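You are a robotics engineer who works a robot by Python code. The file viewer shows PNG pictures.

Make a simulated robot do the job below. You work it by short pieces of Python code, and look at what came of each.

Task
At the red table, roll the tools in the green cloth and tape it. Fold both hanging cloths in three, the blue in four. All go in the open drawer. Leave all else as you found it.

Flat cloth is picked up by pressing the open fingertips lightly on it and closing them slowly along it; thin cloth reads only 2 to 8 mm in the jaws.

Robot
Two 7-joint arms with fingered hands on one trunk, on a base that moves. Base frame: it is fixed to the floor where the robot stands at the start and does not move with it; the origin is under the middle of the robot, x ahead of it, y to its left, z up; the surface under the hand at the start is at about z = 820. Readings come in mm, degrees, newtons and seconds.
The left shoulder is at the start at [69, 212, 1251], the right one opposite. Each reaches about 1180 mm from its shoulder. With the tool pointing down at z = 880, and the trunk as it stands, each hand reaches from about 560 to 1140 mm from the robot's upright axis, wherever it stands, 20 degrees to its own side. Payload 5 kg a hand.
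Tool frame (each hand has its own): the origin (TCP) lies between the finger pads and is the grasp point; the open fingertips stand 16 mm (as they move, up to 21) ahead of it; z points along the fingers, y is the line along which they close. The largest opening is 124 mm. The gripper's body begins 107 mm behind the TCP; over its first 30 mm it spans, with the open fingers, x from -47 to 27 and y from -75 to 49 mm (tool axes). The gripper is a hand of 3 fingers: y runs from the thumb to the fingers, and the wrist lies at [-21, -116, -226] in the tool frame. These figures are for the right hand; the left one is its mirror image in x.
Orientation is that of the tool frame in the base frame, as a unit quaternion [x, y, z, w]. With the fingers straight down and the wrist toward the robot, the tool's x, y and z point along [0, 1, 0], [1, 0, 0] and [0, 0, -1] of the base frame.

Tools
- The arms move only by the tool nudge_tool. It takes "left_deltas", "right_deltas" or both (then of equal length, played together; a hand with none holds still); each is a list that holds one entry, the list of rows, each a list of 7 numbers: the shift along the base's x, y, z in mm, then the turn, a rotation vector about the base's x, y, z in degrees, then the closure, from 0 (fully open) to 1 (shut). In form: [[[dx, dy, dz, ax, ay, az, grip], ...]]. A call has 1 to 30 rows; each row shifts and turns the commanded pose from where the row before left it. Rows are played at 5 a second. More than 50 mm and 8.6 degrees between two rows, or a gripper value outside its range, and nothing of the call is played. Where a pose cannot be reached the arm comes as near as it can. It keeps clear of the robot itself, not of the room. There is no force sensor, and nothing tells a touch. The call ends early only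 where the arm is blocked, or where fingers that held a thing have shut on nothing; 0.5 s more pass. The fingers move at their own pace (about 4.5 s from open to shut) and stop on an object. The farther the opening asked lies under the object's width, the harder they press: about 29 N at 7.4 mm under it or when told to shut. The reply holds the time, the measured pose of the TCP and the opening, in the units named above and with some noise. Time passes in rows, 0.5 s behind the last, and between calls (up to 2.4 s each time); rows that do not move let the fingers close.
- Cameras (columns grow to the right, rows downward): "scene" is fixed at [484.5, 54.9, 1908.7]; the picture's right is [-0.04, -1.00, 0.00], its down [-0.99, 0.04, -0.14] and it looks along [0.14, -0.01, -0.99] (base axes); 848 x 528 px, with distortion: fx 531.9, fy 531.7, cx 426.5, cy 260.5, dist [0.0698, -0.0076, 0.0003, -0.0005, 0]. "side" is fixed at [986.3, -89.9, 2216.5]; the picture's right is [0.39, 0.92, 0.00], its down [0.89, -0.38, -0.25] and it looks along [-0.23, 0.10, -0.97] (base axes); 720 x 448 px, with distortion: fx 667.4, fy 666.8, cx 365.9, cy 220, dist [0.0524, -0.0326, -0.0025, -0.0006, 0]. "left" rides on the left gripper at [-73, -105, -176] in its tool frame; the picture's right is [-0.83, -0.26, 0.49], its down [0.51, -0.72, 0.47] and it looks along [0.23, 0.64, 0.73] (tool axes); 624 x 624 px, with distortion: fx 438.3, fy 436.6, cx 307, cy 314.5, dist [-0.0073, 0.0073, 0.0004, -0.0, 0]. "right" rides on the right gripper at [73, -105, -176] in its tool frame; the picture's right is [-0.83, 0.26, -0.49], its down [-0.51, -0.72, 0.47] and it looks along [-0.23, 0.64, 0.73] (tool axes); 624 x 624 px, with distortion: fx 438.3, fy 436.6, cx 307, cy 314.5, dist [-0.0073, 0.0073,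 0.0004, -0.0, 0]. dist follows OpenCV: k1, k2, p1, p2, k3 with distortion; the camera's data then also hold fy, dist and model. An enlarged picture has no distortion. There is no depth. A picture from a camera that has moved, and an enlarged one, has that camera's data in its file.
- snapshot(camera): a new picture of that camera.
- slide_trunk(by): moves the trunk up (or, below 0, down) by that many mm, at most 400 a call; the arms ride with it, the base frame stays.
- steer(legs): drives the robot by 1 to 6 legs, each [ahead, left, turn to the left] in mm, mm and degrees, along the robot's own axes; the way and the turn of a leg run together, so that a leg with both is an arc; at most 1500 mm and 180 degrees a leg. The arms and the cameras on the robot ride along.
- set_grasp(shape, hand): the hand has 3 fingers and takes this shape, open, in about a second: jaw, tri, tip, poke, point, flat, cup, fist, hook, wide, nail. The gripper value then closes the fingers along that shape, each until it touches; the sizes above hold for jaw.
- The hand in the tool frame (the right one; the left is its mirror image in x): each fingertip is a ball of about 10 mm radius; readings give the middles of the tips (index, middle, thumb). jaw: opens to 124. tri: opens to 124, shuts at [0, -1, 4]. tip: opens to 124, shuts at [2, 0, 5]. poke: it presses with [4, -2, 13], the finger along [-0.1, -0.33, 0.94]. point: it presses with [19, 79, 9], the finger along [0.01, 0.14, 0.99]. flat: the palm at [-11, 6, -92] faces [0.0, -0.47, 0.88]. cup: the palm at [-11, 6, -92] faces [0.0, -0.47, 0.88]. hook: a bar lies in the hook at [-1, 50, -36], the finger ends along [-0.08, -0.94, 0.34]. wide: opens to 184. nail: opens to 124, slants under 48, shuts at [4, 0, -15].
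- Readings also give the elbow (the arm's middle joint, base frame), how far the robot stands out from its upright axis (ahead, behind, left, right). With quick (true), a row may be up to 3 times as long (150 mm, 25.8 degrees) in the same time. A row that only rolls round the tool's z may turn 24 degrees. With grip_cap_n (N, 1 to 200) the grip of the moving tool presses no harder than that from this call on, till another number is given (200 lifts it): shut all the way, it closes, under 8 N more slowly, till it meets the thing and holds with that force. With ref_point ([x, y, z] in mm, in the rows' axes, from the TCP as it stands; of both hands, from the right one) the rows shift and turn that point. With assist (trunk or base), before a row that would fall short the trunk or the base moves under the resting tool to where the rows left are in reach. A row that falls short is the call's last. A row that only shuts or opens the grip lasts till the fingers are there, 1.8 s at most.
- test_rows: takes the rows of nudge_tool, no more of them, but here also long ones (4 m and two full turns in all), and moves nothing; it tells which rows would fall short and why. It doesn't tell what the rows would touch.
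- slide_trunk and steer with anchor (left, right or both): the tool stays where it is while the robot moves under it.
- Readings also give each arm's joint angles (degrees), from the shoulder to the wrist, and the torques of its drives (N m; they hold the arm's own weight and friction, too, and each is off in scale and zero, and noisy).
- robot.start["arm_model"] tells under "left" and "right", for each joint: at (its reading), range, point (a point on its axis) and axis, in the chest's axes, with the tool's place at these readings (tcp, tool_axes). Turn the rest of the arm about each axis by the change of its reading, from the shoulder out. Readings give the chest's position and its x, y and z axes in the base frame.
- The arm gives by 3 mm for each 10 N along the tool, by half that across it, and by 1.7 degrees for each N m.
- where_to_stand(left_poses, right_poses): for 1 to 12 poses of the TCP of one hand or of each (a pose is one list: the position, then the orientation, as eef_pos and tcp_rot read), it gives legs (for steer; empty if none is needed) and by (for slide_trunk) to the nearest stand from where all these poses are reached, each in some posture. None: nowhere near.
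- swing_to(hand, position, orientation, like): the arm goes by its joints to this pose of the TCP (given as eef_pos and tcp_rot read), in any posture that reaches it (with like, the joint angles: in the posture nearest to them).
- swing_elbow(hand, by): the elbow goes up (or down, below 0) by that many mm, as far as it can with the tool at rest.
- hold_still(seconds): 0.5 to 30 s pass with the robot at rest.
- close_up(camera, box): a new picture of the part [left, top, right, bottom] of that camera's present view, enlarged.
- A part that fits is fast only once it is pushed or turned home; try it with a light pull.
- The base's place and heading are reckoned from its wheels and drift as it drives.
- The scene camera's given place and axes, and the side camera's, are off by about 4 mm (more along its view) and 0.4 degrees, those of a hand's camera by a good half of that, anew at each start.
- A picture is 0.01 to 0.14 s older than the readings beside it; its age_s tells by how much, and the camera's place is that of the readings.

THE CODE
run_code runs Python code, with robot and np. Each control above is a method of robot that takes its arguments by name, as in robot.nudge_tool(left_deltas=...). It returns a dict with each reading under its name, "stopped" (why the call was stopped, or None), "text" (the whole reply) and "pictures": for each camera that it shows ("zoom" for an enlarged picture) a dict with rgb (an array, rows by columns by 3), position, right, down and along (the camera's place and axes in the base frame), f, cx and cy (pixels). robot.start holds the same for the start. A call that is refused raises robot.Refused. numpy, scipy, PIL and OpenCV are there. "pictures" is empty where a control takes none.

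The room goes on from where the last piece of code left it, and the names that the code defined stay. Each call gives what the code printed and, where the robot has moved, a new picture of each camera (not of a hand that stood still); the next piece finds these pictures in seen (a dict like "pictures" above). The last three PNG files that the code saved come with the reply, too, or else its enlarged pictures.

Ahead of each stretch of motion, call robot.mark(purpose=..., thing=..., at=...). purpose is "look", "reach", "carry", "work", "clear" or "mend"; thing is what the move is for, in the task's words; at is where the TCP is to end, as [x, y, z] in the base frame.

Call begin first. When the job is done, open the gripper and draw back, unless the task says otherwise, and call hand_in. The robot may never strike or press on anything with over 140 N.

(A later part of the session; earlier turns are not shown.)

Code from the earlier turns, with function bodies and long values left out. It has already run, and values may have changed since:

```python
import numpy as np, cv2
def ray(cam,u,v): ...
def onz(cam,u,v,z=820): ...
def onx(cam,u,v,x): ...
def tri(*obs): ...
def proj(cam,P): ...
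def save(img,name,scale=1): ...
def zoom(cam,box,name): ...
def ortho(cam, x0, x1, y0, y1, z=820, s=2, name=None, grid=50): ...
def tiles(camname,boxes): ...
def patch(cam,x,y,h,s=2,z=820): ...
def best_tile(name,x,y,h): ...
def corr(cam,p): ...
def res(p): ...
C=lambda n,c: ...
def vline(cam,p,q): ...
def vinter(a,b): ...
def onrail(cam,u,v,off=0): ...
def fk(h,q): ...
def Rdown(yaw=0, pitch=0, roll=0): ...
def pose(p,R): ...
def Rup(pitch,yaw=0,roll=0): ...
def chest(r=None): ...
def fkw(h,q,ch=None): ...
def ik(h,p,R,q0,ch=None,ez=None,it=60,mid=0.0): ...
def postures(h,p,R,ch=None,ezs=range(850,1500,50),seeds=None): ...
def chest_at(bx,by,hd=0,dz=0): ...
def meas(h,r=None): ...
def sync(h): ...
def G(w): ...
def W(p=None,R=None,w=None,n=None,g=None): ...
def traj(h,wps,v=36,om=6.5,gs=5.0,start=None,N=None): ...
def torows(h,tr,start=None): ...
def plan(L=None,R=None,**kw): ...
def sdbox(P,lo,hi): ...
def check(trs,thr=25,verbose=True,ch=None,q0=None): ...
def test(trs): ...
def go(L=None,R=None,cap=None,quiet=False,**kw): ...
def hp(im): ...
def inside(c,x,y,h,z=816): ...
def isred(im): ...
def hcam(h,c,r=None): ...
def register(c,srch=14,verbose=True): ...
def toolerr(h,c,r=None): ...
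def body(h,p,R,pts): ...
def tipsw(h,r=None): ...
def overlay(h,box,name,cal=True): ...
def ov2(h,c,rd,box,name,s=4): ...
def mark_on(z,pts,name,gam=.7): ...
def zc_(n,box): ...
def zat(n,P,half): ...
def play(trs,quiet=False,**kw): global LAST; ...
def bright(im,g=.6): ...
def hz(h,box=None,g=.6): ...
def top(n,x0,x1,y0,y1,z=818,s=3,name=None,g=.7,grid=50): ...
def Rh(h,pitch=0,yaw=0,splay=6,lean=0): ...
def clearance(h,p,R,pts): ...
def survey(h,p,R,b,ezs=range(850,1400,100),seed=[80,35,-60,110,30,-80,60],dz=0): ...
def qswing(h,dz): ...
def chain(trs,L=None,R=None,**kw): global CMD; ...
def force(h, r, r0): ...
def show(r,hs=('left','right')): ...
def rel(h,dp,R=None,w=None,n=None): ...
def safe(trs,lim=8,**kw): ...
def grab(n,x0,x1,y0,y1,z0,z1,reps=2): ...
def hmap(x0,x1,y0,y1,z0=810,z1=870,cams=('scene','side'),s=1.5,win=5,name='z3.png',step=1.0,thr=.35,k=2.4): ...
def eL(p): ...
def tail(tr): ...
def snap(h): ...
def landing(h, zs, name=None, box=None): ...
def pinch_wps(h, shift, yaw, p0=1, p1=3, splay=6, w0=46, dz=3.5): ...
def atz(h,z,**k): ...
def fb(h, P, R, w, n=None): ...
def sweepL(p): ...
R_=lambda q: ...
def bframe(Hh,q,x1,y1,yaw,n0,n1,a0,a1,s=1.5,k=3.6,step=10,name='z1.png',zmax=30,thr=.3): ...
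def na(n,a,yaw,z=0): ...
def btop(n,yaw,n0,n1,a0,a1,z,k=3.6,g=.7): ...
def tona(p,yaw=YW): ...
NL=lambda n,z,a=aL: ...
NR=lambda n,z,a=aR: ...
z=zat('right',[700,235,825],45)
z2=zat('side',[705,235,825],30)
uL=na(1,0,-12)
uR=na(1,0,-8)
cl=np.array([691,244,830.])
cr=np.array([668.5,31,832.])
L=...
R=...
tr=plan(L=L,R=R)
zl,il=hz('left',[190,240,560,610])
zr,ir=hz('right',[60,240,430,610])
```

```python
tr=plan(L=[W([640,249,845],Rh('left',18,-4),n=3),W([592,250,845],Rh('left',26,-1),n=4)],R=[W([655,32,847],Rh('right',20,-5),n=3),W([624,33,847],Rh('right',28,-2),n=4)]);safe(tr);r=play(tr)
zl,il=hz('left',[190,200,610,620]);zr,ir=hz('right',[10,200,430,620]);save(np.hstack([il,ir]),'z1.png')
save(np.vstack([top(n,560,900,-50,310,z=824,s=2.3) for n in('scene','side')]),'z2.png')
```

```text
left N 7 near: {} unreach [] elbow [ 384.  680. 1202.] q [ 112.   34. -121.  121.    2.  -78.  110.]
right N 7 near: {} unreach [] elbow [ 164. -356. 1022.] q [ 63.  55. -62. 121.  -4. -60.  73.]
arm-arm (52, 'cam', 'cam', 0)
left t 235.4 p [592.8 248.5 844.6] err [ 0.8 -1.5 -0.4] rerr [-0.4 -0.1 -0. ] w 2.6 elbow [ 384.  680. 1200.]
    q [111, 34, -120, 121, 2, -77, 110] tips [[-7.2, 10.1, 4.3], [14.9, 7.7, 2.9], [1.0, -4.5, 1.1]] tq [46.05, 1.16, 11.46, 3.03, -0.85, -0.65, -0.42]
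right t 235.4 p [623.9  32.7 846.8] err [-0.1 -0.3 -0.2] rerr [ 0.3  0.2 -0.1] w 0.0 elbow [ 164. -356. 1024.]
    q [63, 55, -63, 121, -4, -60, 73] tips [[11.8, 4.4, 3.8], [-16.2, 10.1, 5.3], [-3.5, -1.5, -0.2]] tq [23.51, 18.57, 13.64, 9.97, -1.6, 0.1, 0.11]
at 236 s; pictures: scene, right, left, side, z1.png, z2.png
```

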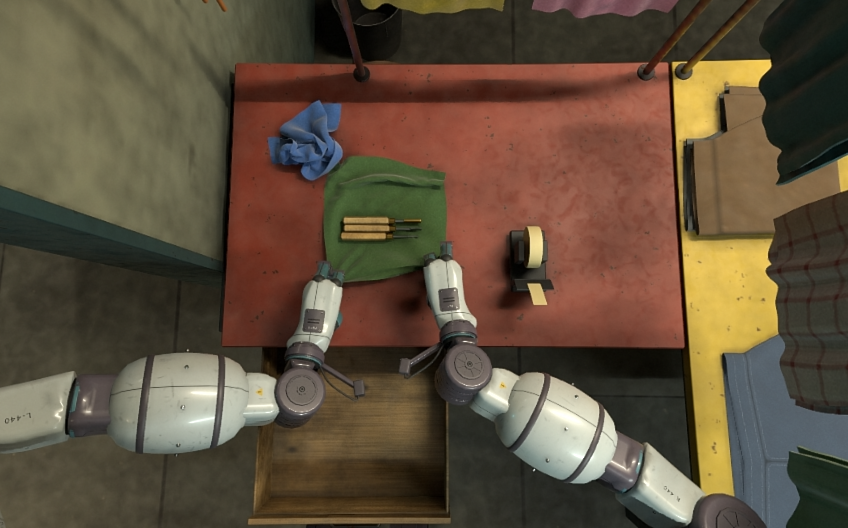

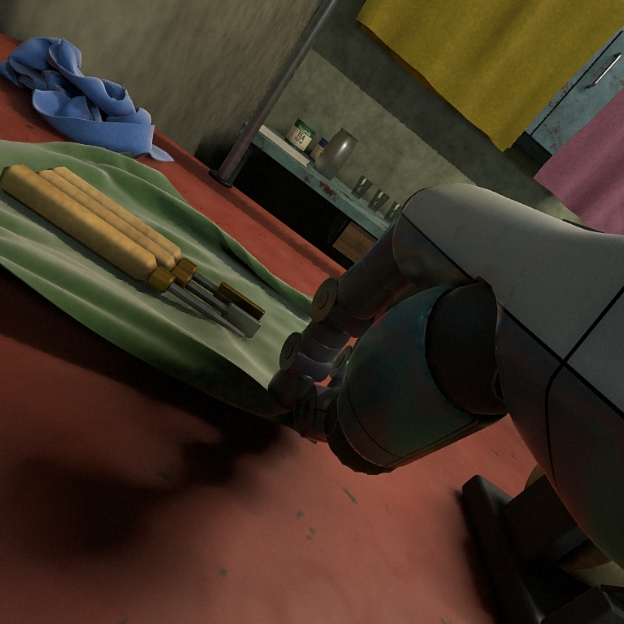

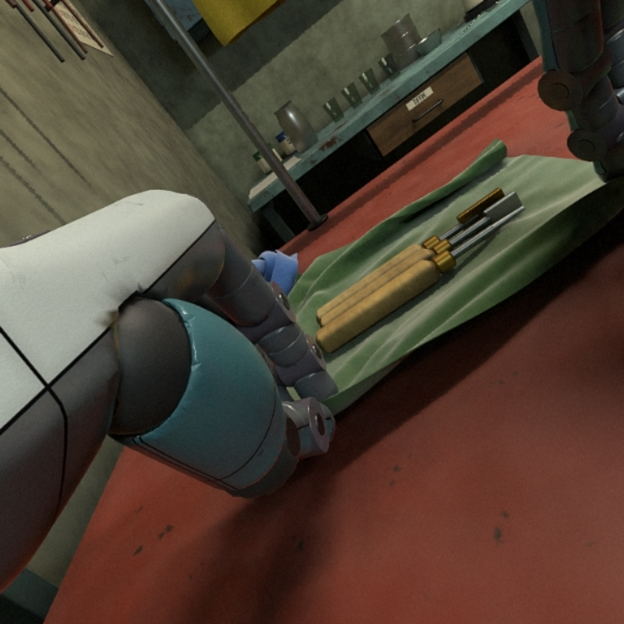

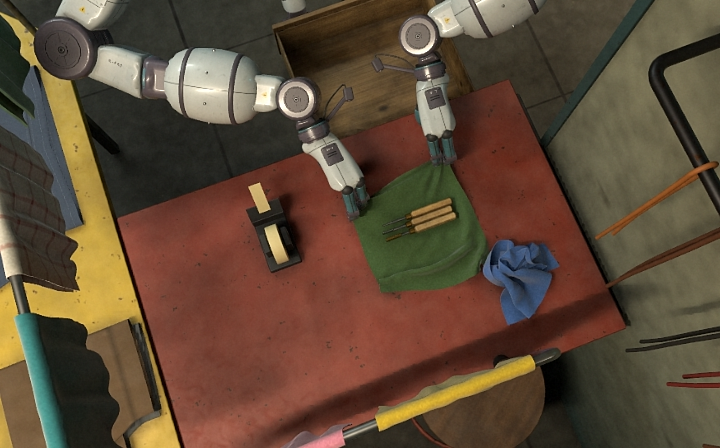

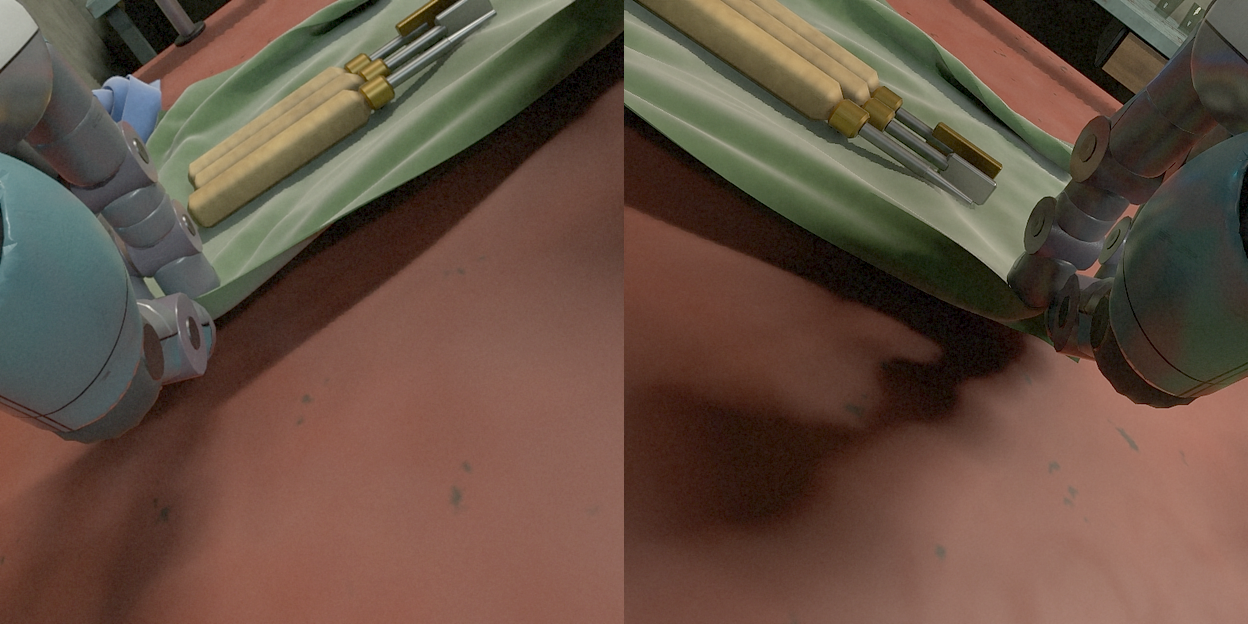

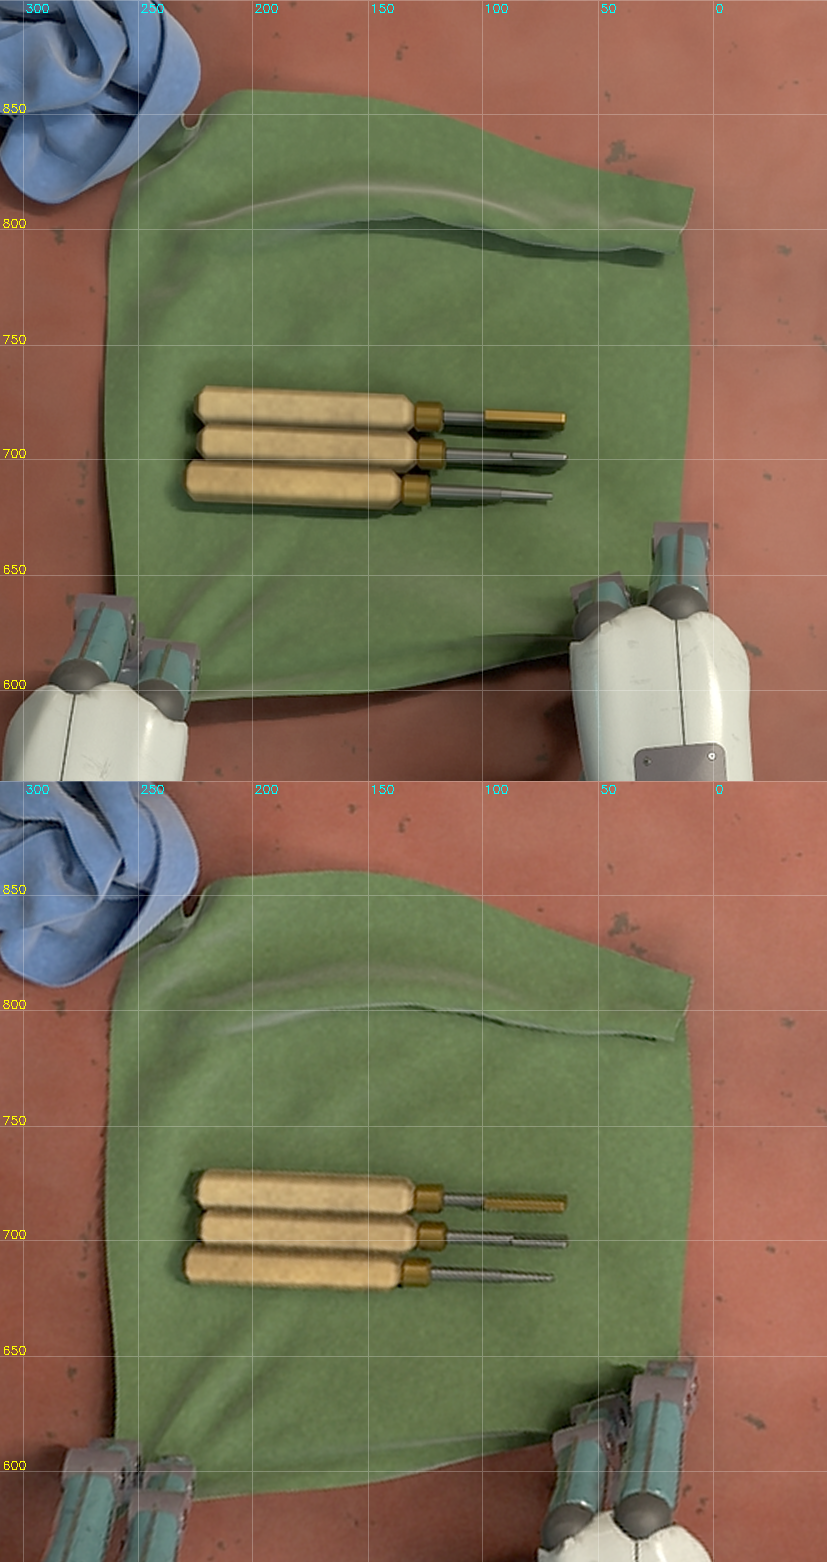

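```python
robot.mark(purpose='work',thing='green cloth',at=[738,251,850])
L=[W([618,250,874],Rh('left',20,-1),n=3),W([660,251,890],Rh('left',12,-1),n=3),W([702,251,880],Rh('left',3,-1),n=3),W([727,251,862],Rh('left',-5,-1),n=2),W([736,251,850],Rh('left',-9,-1),n=2)]
R=[W([642,33,867],Rh('right',20,-2),n=3),W([670,33,878],Rh('right',12,-2),n=3),W([698,33,872],Rh('right',3,-2),n=3),W([712,33,860],Rh('right',-5,-2),n=2),W([717,33,851],Rh('right',-9,-2),n=2)]
tr=plan(L=L,R=R);safe(tr);r=play(tr)
zl,il=hz('left',[190,200,610,620]);zr,ir=hz('right',[10,200,430,620]);save(np.hstack([il,ir]),'z1.png')
save(np.vstack([top(n,640,880,-30,300,z=830,s=2.6) for n in('scene','side')]),'z2.png')
```

```text
left N 13 near: {'wall': (12, 'fore', 12)} unreach [] elbow [ 419.  611. 1270.] q [ 120.   25. -117.   85.   69.  -50.   67.]
right N 13 near: {} unreach [] elbow [ 299. -280. 1073.] q [ 85.  42. -64.  92.  50. -72.  42.]
arm-arm (53, 'cam', 'cam', 6)
left t 238.7 p [736.2 249.6 849.3] err [ 0.2 -1.4 -0.7] rerr [-0.1 -0.1  0.1] w 2.3 elbow [ 420.  610. 1269.]
    q [120, 24, -117, 85, 68, -50, 67] tips [[-7.2, 10.1, 4.3], [14.9, 7.7, 2.9], [1.0, -4.5, 1.1]] tq [58.61, 0.86, 13.18, -3.59, -0.23, 0.35, -0.44]
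right t 238.7 p [716.6  33.  850.9] err [-0.4  0.  -0.1] rerr [ 0.3  0.  -0. ] w 0.0 elbow [ 299. -281. 1072.]
    q [85, 42, -64, 92, 50, -72, 43] tips [[11.8, 4.4, 3.8], [-16.2, 10.1, 5.3], [-3.5, -1.5, -0.2]] tq [34.4, 10.44, 15.17, 6.85, -0.75, 0.86, 0.0]
at 239 s; pictures: scene, right, left, side, z1.png, z2.png
```

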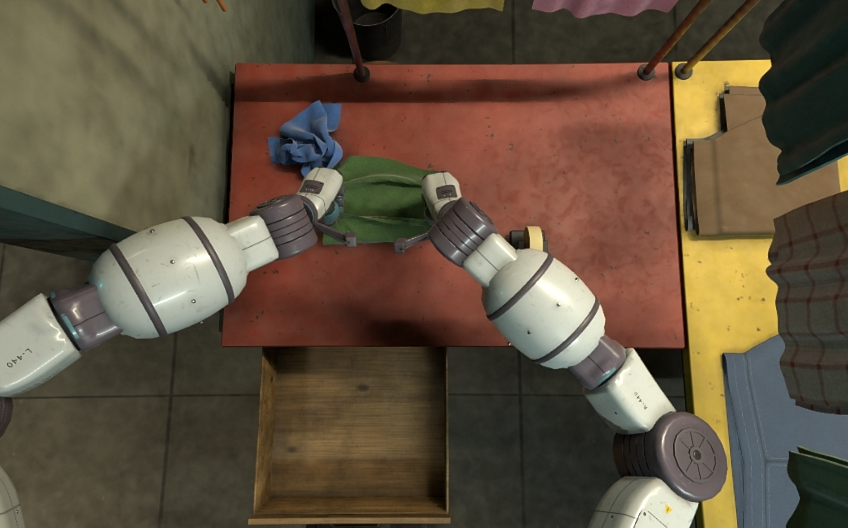

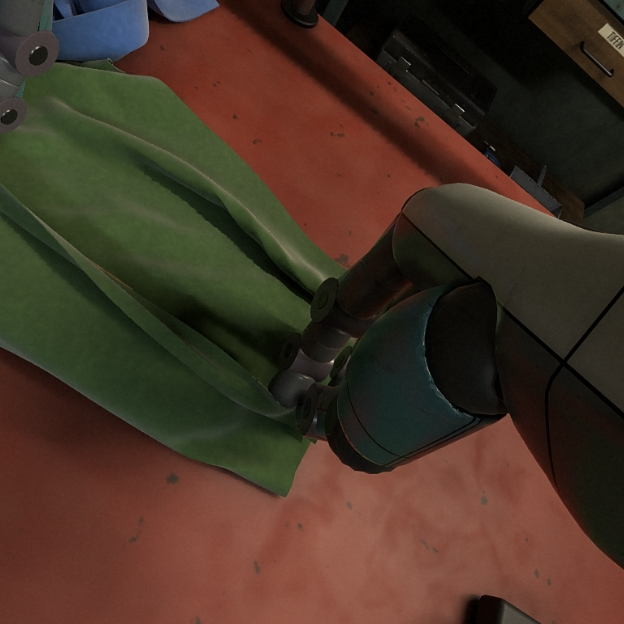

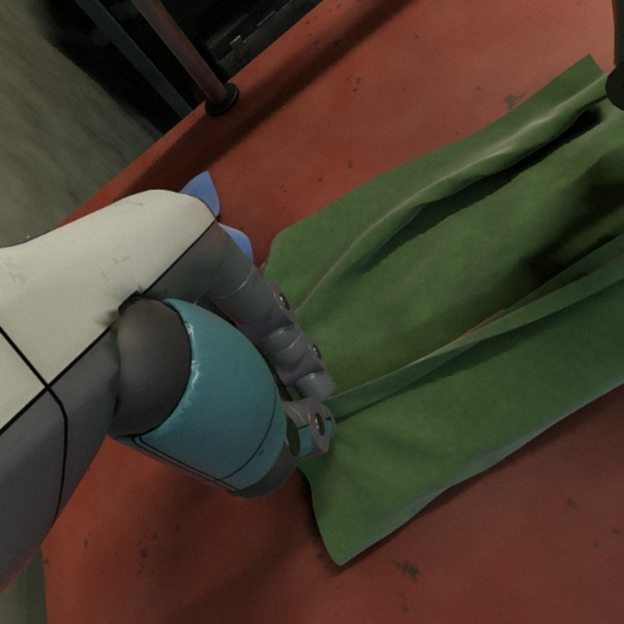

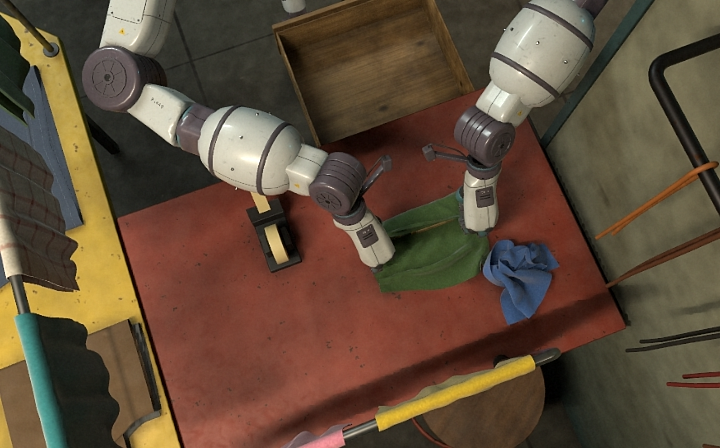

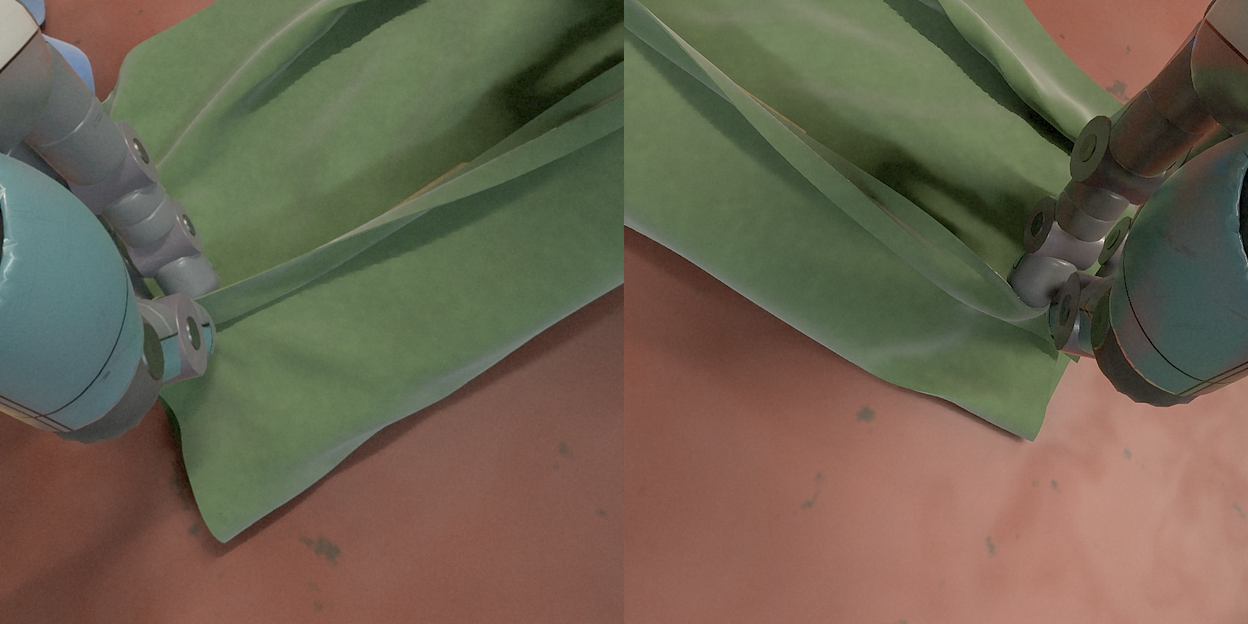

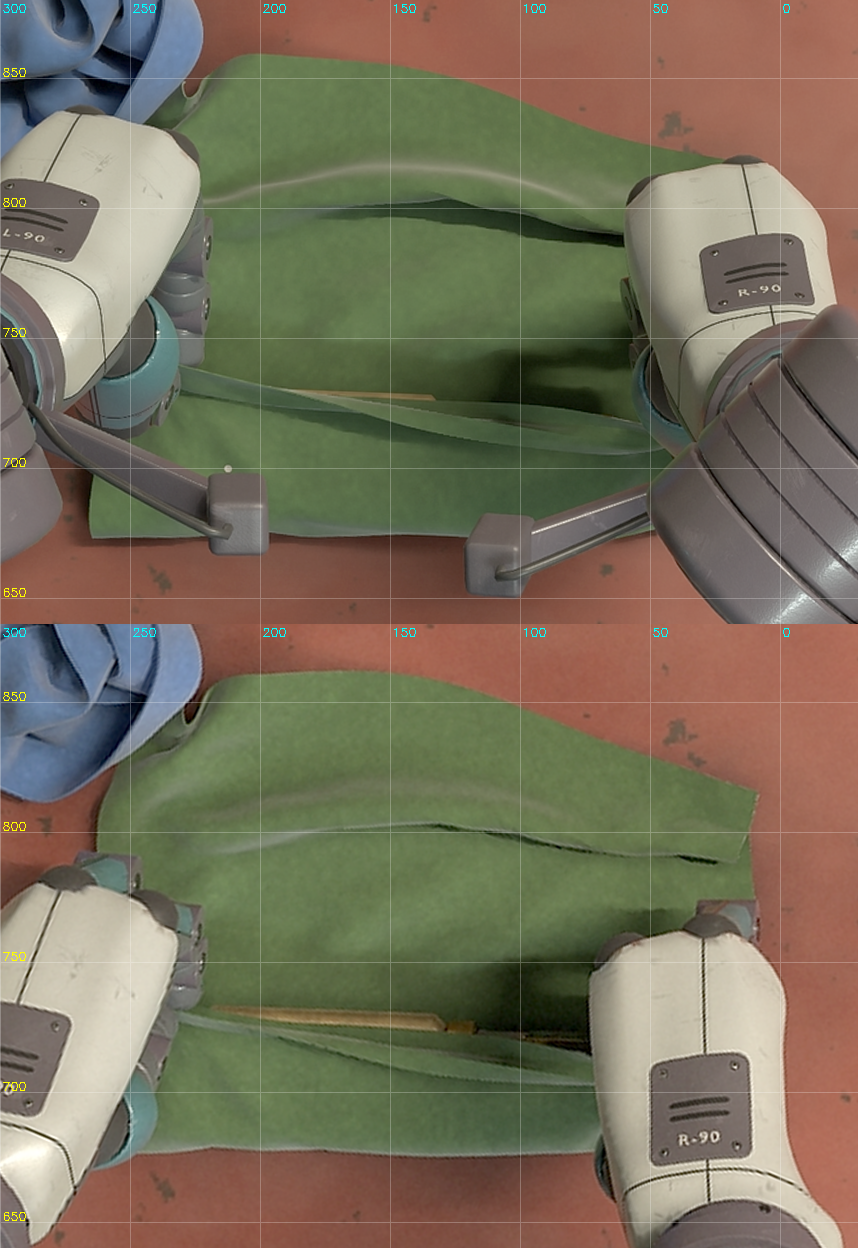

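```python
robot.mark(purpose='clear',thing='green cloth',at=[790,225,890])
L=[W([738,251,849],None,22,n=4),W([762,249,845],Rh('left',-4,-1),26,n=3),W([768,246,845],None,28,n=1),W([790,222,890],Rh('left',8,0),40,n=4)]
R=[W([720,33,850],None,22,n=4),W([756,33,845],Rh('right',-4,-2),26,n=3),W([766,33,845],None,28,n=1),W([780,22,890],Rh('right',8,-4),40,n=4)]
tr=plan(L=L,R=R);safe(tr);r=play(tr)
zl,il=landing('left',818,box=[190,200,610,620]);zr,ir=landing('right',818,box=[10,200,430,620]);save(np.hstack([il,ir]),'z1.png')
save(np.vstack([top(n,640,900,-30,300,z=824,s=2.6) for n in('scene','side')]),'z2.png')
z=zat('right',[845,235,825],40);save(bright(z['rgb'],.55),'z3.png')
```

```text
left N 12 near: {'wall': (11, 'fore', 3)} unreach [] elbow [ 424.  595. 1276.] q [ 121.   23. -117.   87.   46.  -50.   84.]
right N 12 near: {} unreach [] elbow [ 295. -284. 1072.] q [ 85.  43. -63.  93.  35. -63.  48.]
arm-arm (28, 'cam', 'cam', 11)
left t 242.4 p [790.5 221.2 888.8] err [ 0.5 -0.8 -1.2] rerr [-0.   0.1  0.1] w 39.0 elbow [ 425.  595. 1272.]
    q [120, 22, -116, 86, 46, -50, 84] tips [[-8.9, 29.0, 4.6], [16.1, 28.1, 5.7], [0.3, -30.8, 3.8]] tq [58.96, -0.25, 13.6, -3.25, -0.51, 0.36, -0.31]
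right t 242.4 p [779.6  22.  889.8] err [-0.4  0.  -0.2] rerr [ 0.2  0.2 -0.3] w 38.0 elbow [ 295. -284. 1072.]
    q [85, 43, -63, 94, 35, -63, 49] tips [[8.0, 29.5, 4.4], [-15.9, 30.5, 4.9], [-1.4, -30.7, 3.7]] tq [34.65, 9.02, 14.5, 7.77, -1.02, 1.13, 0.12]
at 242 s; pictures: scene, right, left, side, z1.png, z2.png, z3.png
```

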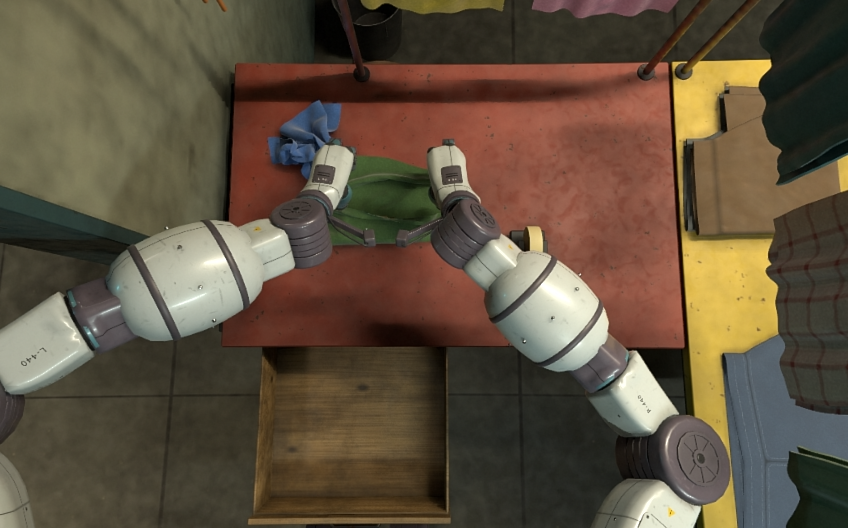

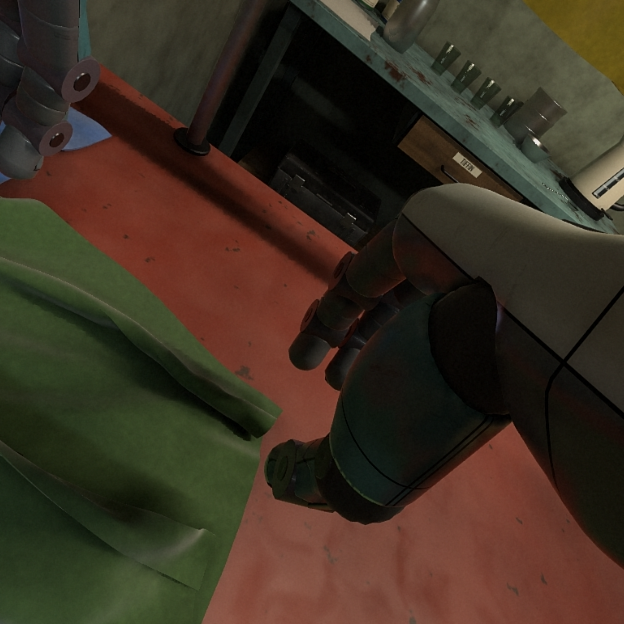

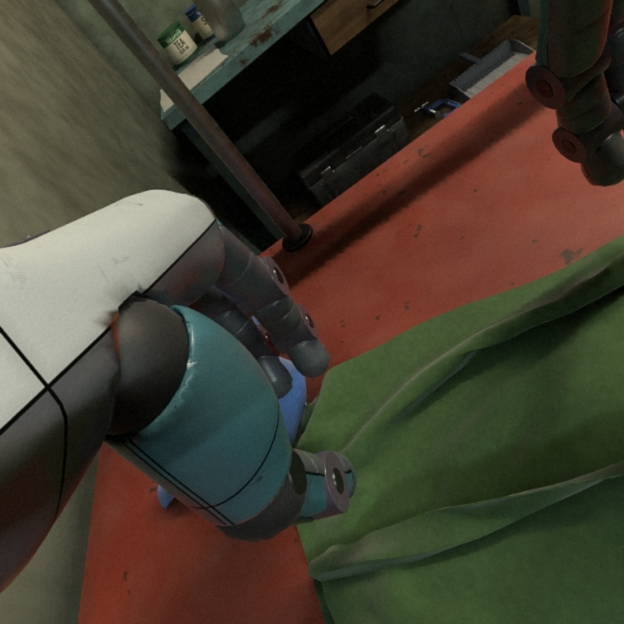

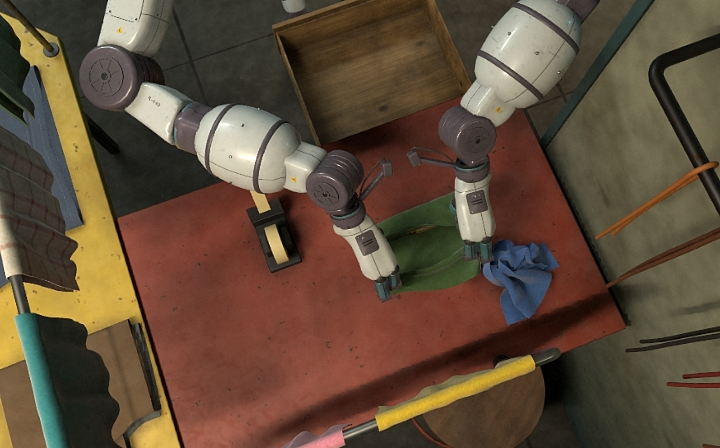

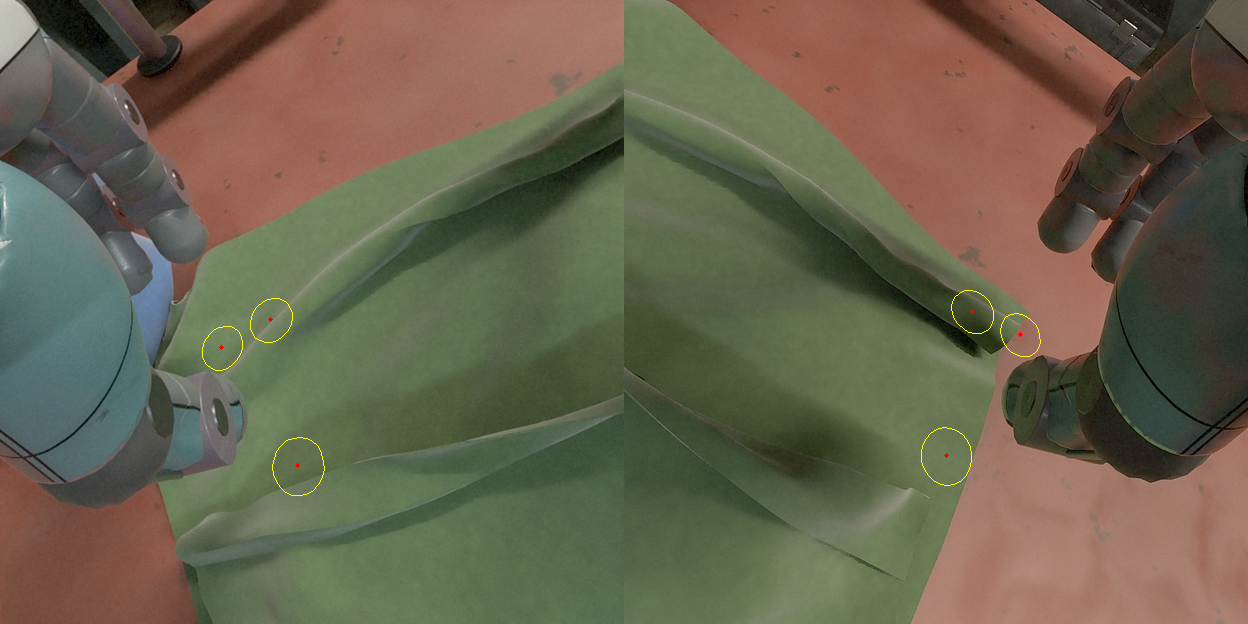

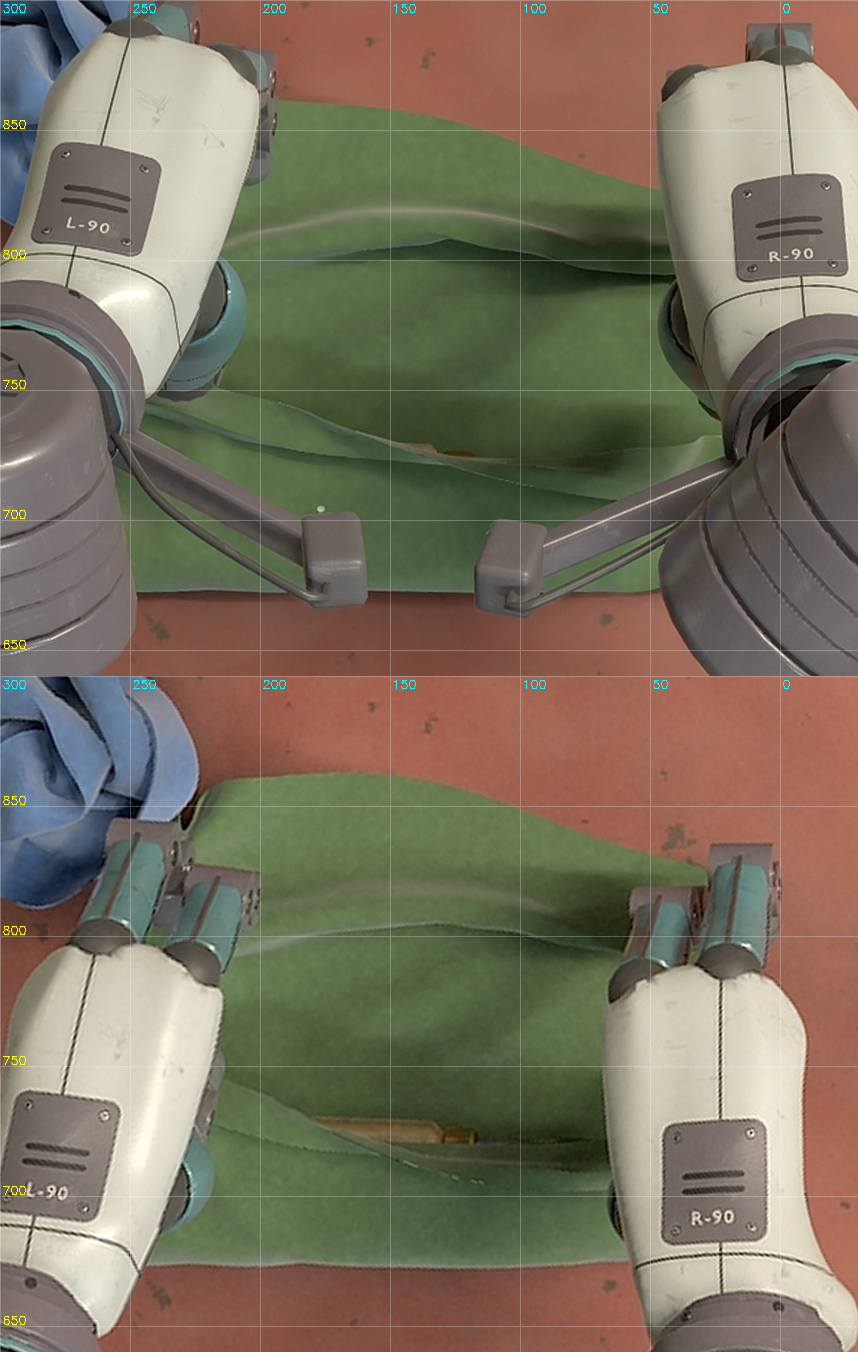

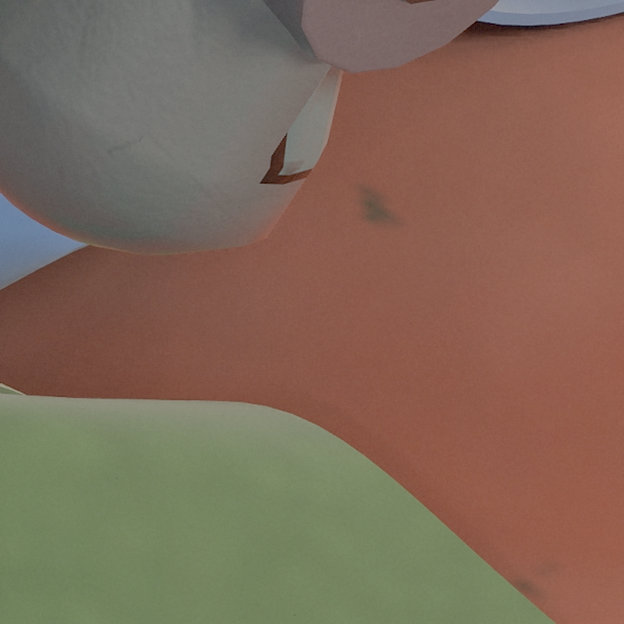

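```python
robot.mark(purpose='reach',thing='green cloth',at=[840,213,831])
tr=plan(L=[W([840,214,856],Rh('left',0,-2,splay=10),32,n=5)],R=[W([791,25,862],Rh('right',-8,-10,splay=12),28,n=5)]);safe(tr);r=play(tr)
print(tipsw('left').round(1));print(tipsw('right').round(1))
zl,il=landing('left',816,box=[210,280,470,540]);zr,ir=landing('right',819,box=[150,280,410,540]);save(np.hstack([il,ir]),'z1.png')
```

```text
left N 5 near: {} unreach [] elbow [ 439.  546. 1250.] q [ 118.   16. -116.   69.   68.  -41.   58.]
right N 5 near: {} unreach [] elbow [ 334. -243. 1083.] q [ 89.  37. -64.  79.  51. -69.  38.]
arm-arm (29, 'cam', 'cam', 0)
left t 243.9 p [840.9 213.7 855.3] err [ 0.9 -0.3 -0.7] rerr [ 0.1 -0.3 -0. ] w 33.8 elbow [ 439.  547. 1247.]
    q [117, 17, -116, 69, 67, -41, 58] tips [[-9.1, 26.0, 5.0], [15.7, 24.4, 5.3], [-0.1, -27.3, 3.0]] tq [64.43, 0.67, 12.64, -4.06, -0.13, 0.69, -0.37]
right t 243.9 p [791.   25.2 861.5] err [ 0.   0.2 -0.5] rerr [0.3 0.  0.1] w 29.9 elbow [ 333. -243. 1079.]
    q [88, 37, -63, 79, 51, -70, 37] tips [[8.5, 18.9, 4.2], [-14.6, 24.2, 3.9], [1.0, -20.3, 2.0]] tq [38.32, 8.54, 14.84, 8.58, -0.49, 1.2, 0.07]
[[864.5 199.4 850.4]
 [868.1 224.  850.1]
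 [814.2 219.3 852.2]]
[[808.8  34.6 855.1]
 [814.9  11.7 853.8]
 [770.6  25.5 862.3]]
at 244 s; pictures: scene, right, left, side, z1.png
```

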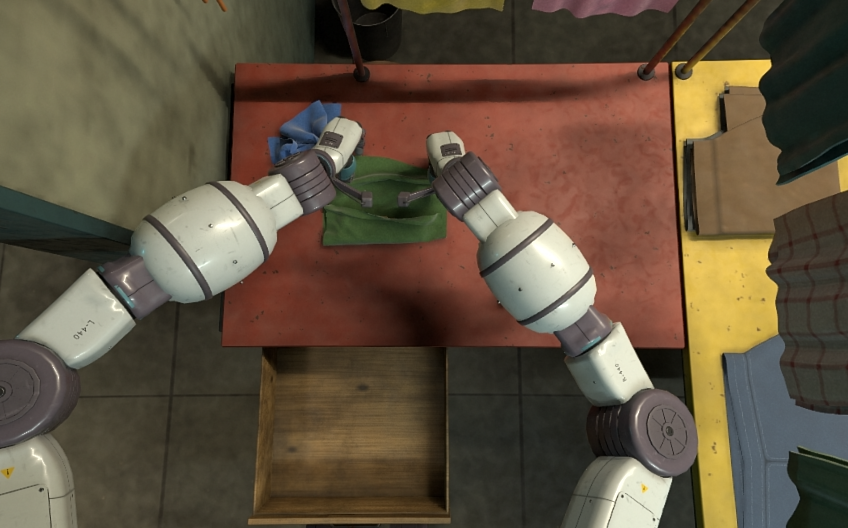

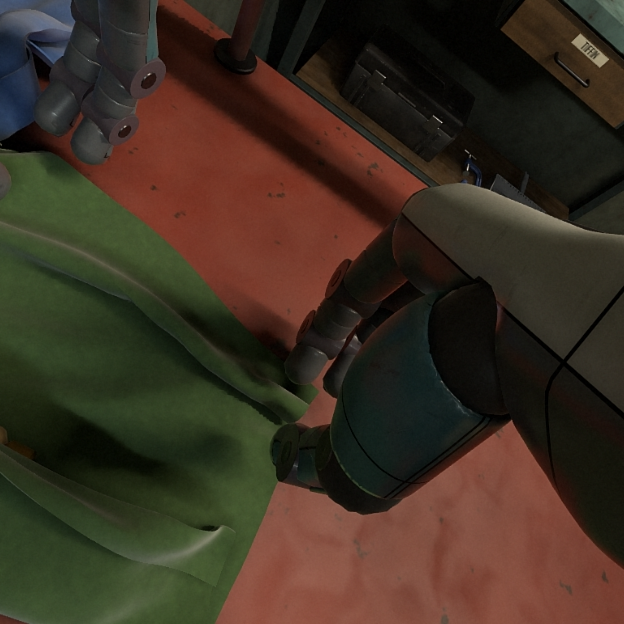

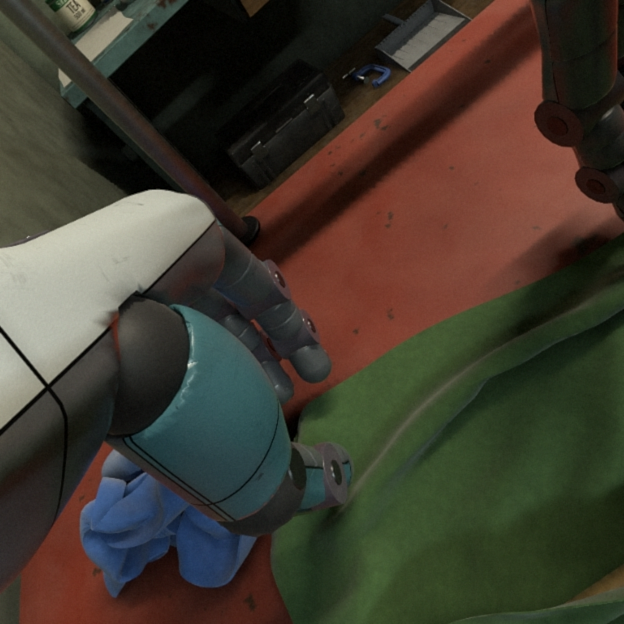

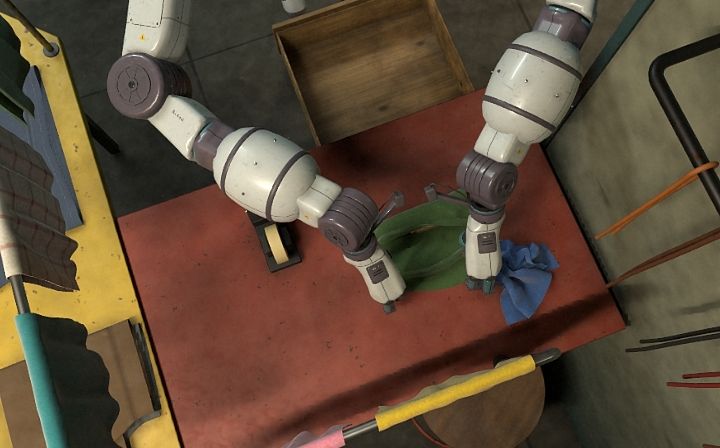

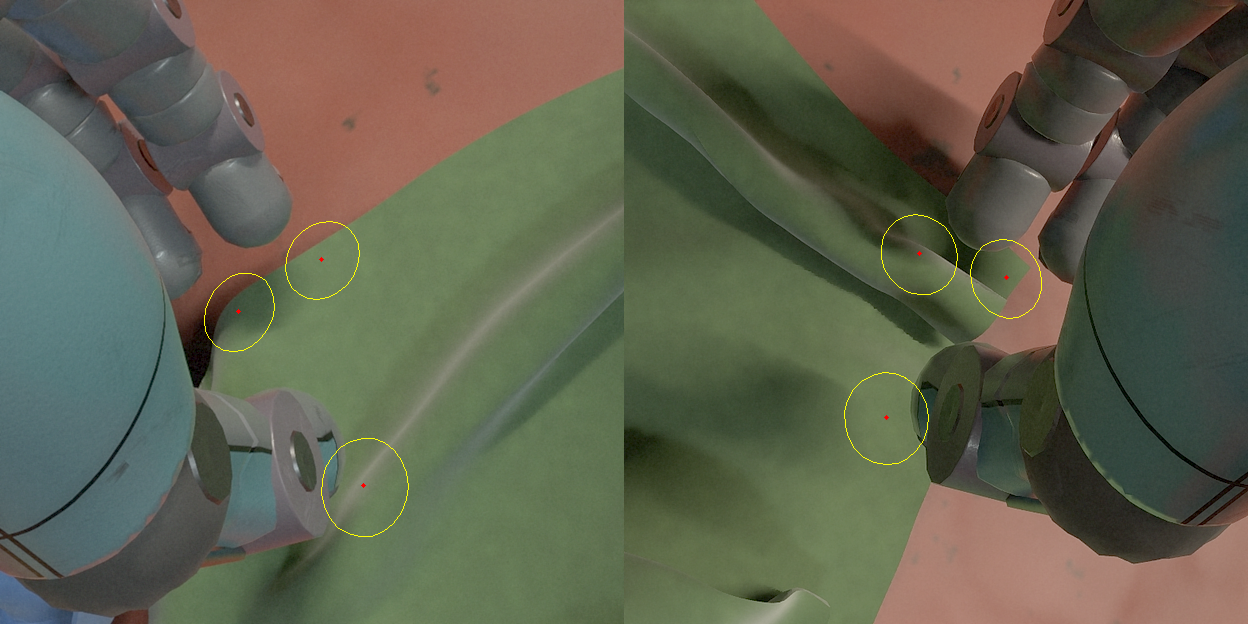

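```python
cl=np.array([848,214,829.])
L=[W(cl+[0,0,16],Rh('left',0,-2,splay=10),34,n=4),W(cl+[0,0,6],None,n=2),W(None,None,n=6)]
R=[W([803,28,852],Rh('right',0,-10,splay=12),42,n=4),W([803,28,838],None,n=2),W([832,27,842],None,n=3),W([862,26,838],None,n=3)]
tr=plan(L=L,R=R);safe(tr);r=play(tr)
print(tipsw('left').round(1));print(tipsw('right').round(1))
zl,il=hz('left',[190,270,470,550]);zr,ir=hz('right',[130,250,430,550]);save(np.hstack([il,ir]),'z1.png')
save(np.vstack([top(n,650,920,-30,300,z=824,s=2.6) for n in('scene','side')]),'z2.png')
```

```text
left N 12 near: {} unreach [] elbow [ 440.  538. 1232.] q [ 116.   16. -116.   66.   67.  -40.   57.]
right N 12 near: {} unreach [] elbow [ 355. -205. 1071.] q [ 89.  32. -64.  69.  45. -59.  35.]
arm-arm (29, 'cam', 'cam', 8)
left t 246.7 p [849.2 213.7 834.3] err [ 1.2 -0.3 -0.7] rerr [ 0.1  0.1 -0. ] w 35.6 elbow [ 441.  535. 1232.]
    q [116, 15, -116, 65, 68, -40, 57] tips [[-8.8, 27.0, 5.3], [15.6, 26.5, 4.7], [-0.2, -28.0, 2.8]] tq [64.66, -0.11, 12.3, -4.45, -0.05, 0.71, -0.34]
right t 246.7 p [861.9  26.3 836.6] err [-0.1  0.3 -1.4] rerr [0.2 0.4 0.1] w 42.4 elbow [ 355. -203. 1071.]
    q [89, 31, -64, 68, 45, -60, 35] tips [[8.3, 29.8, 5.7], [-15.9, 31.1, 4.2], [-1.0, -32.1, 2.4]] tq [39.53, 7.37, 13.27, 9.79, -0.46, 1.38, 0.2]
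[[873.8 199.5 828.9]
 [878.4 223.4 829.6]
 [821.8 219.3 831.5]]
[[891.3  35.7 830.7]
 [893.5  11.6 832.1]
 [829.8  24.1 834.4]]
at 247 s; pictures: scene, right, left, side, z1.png, z2.png
```

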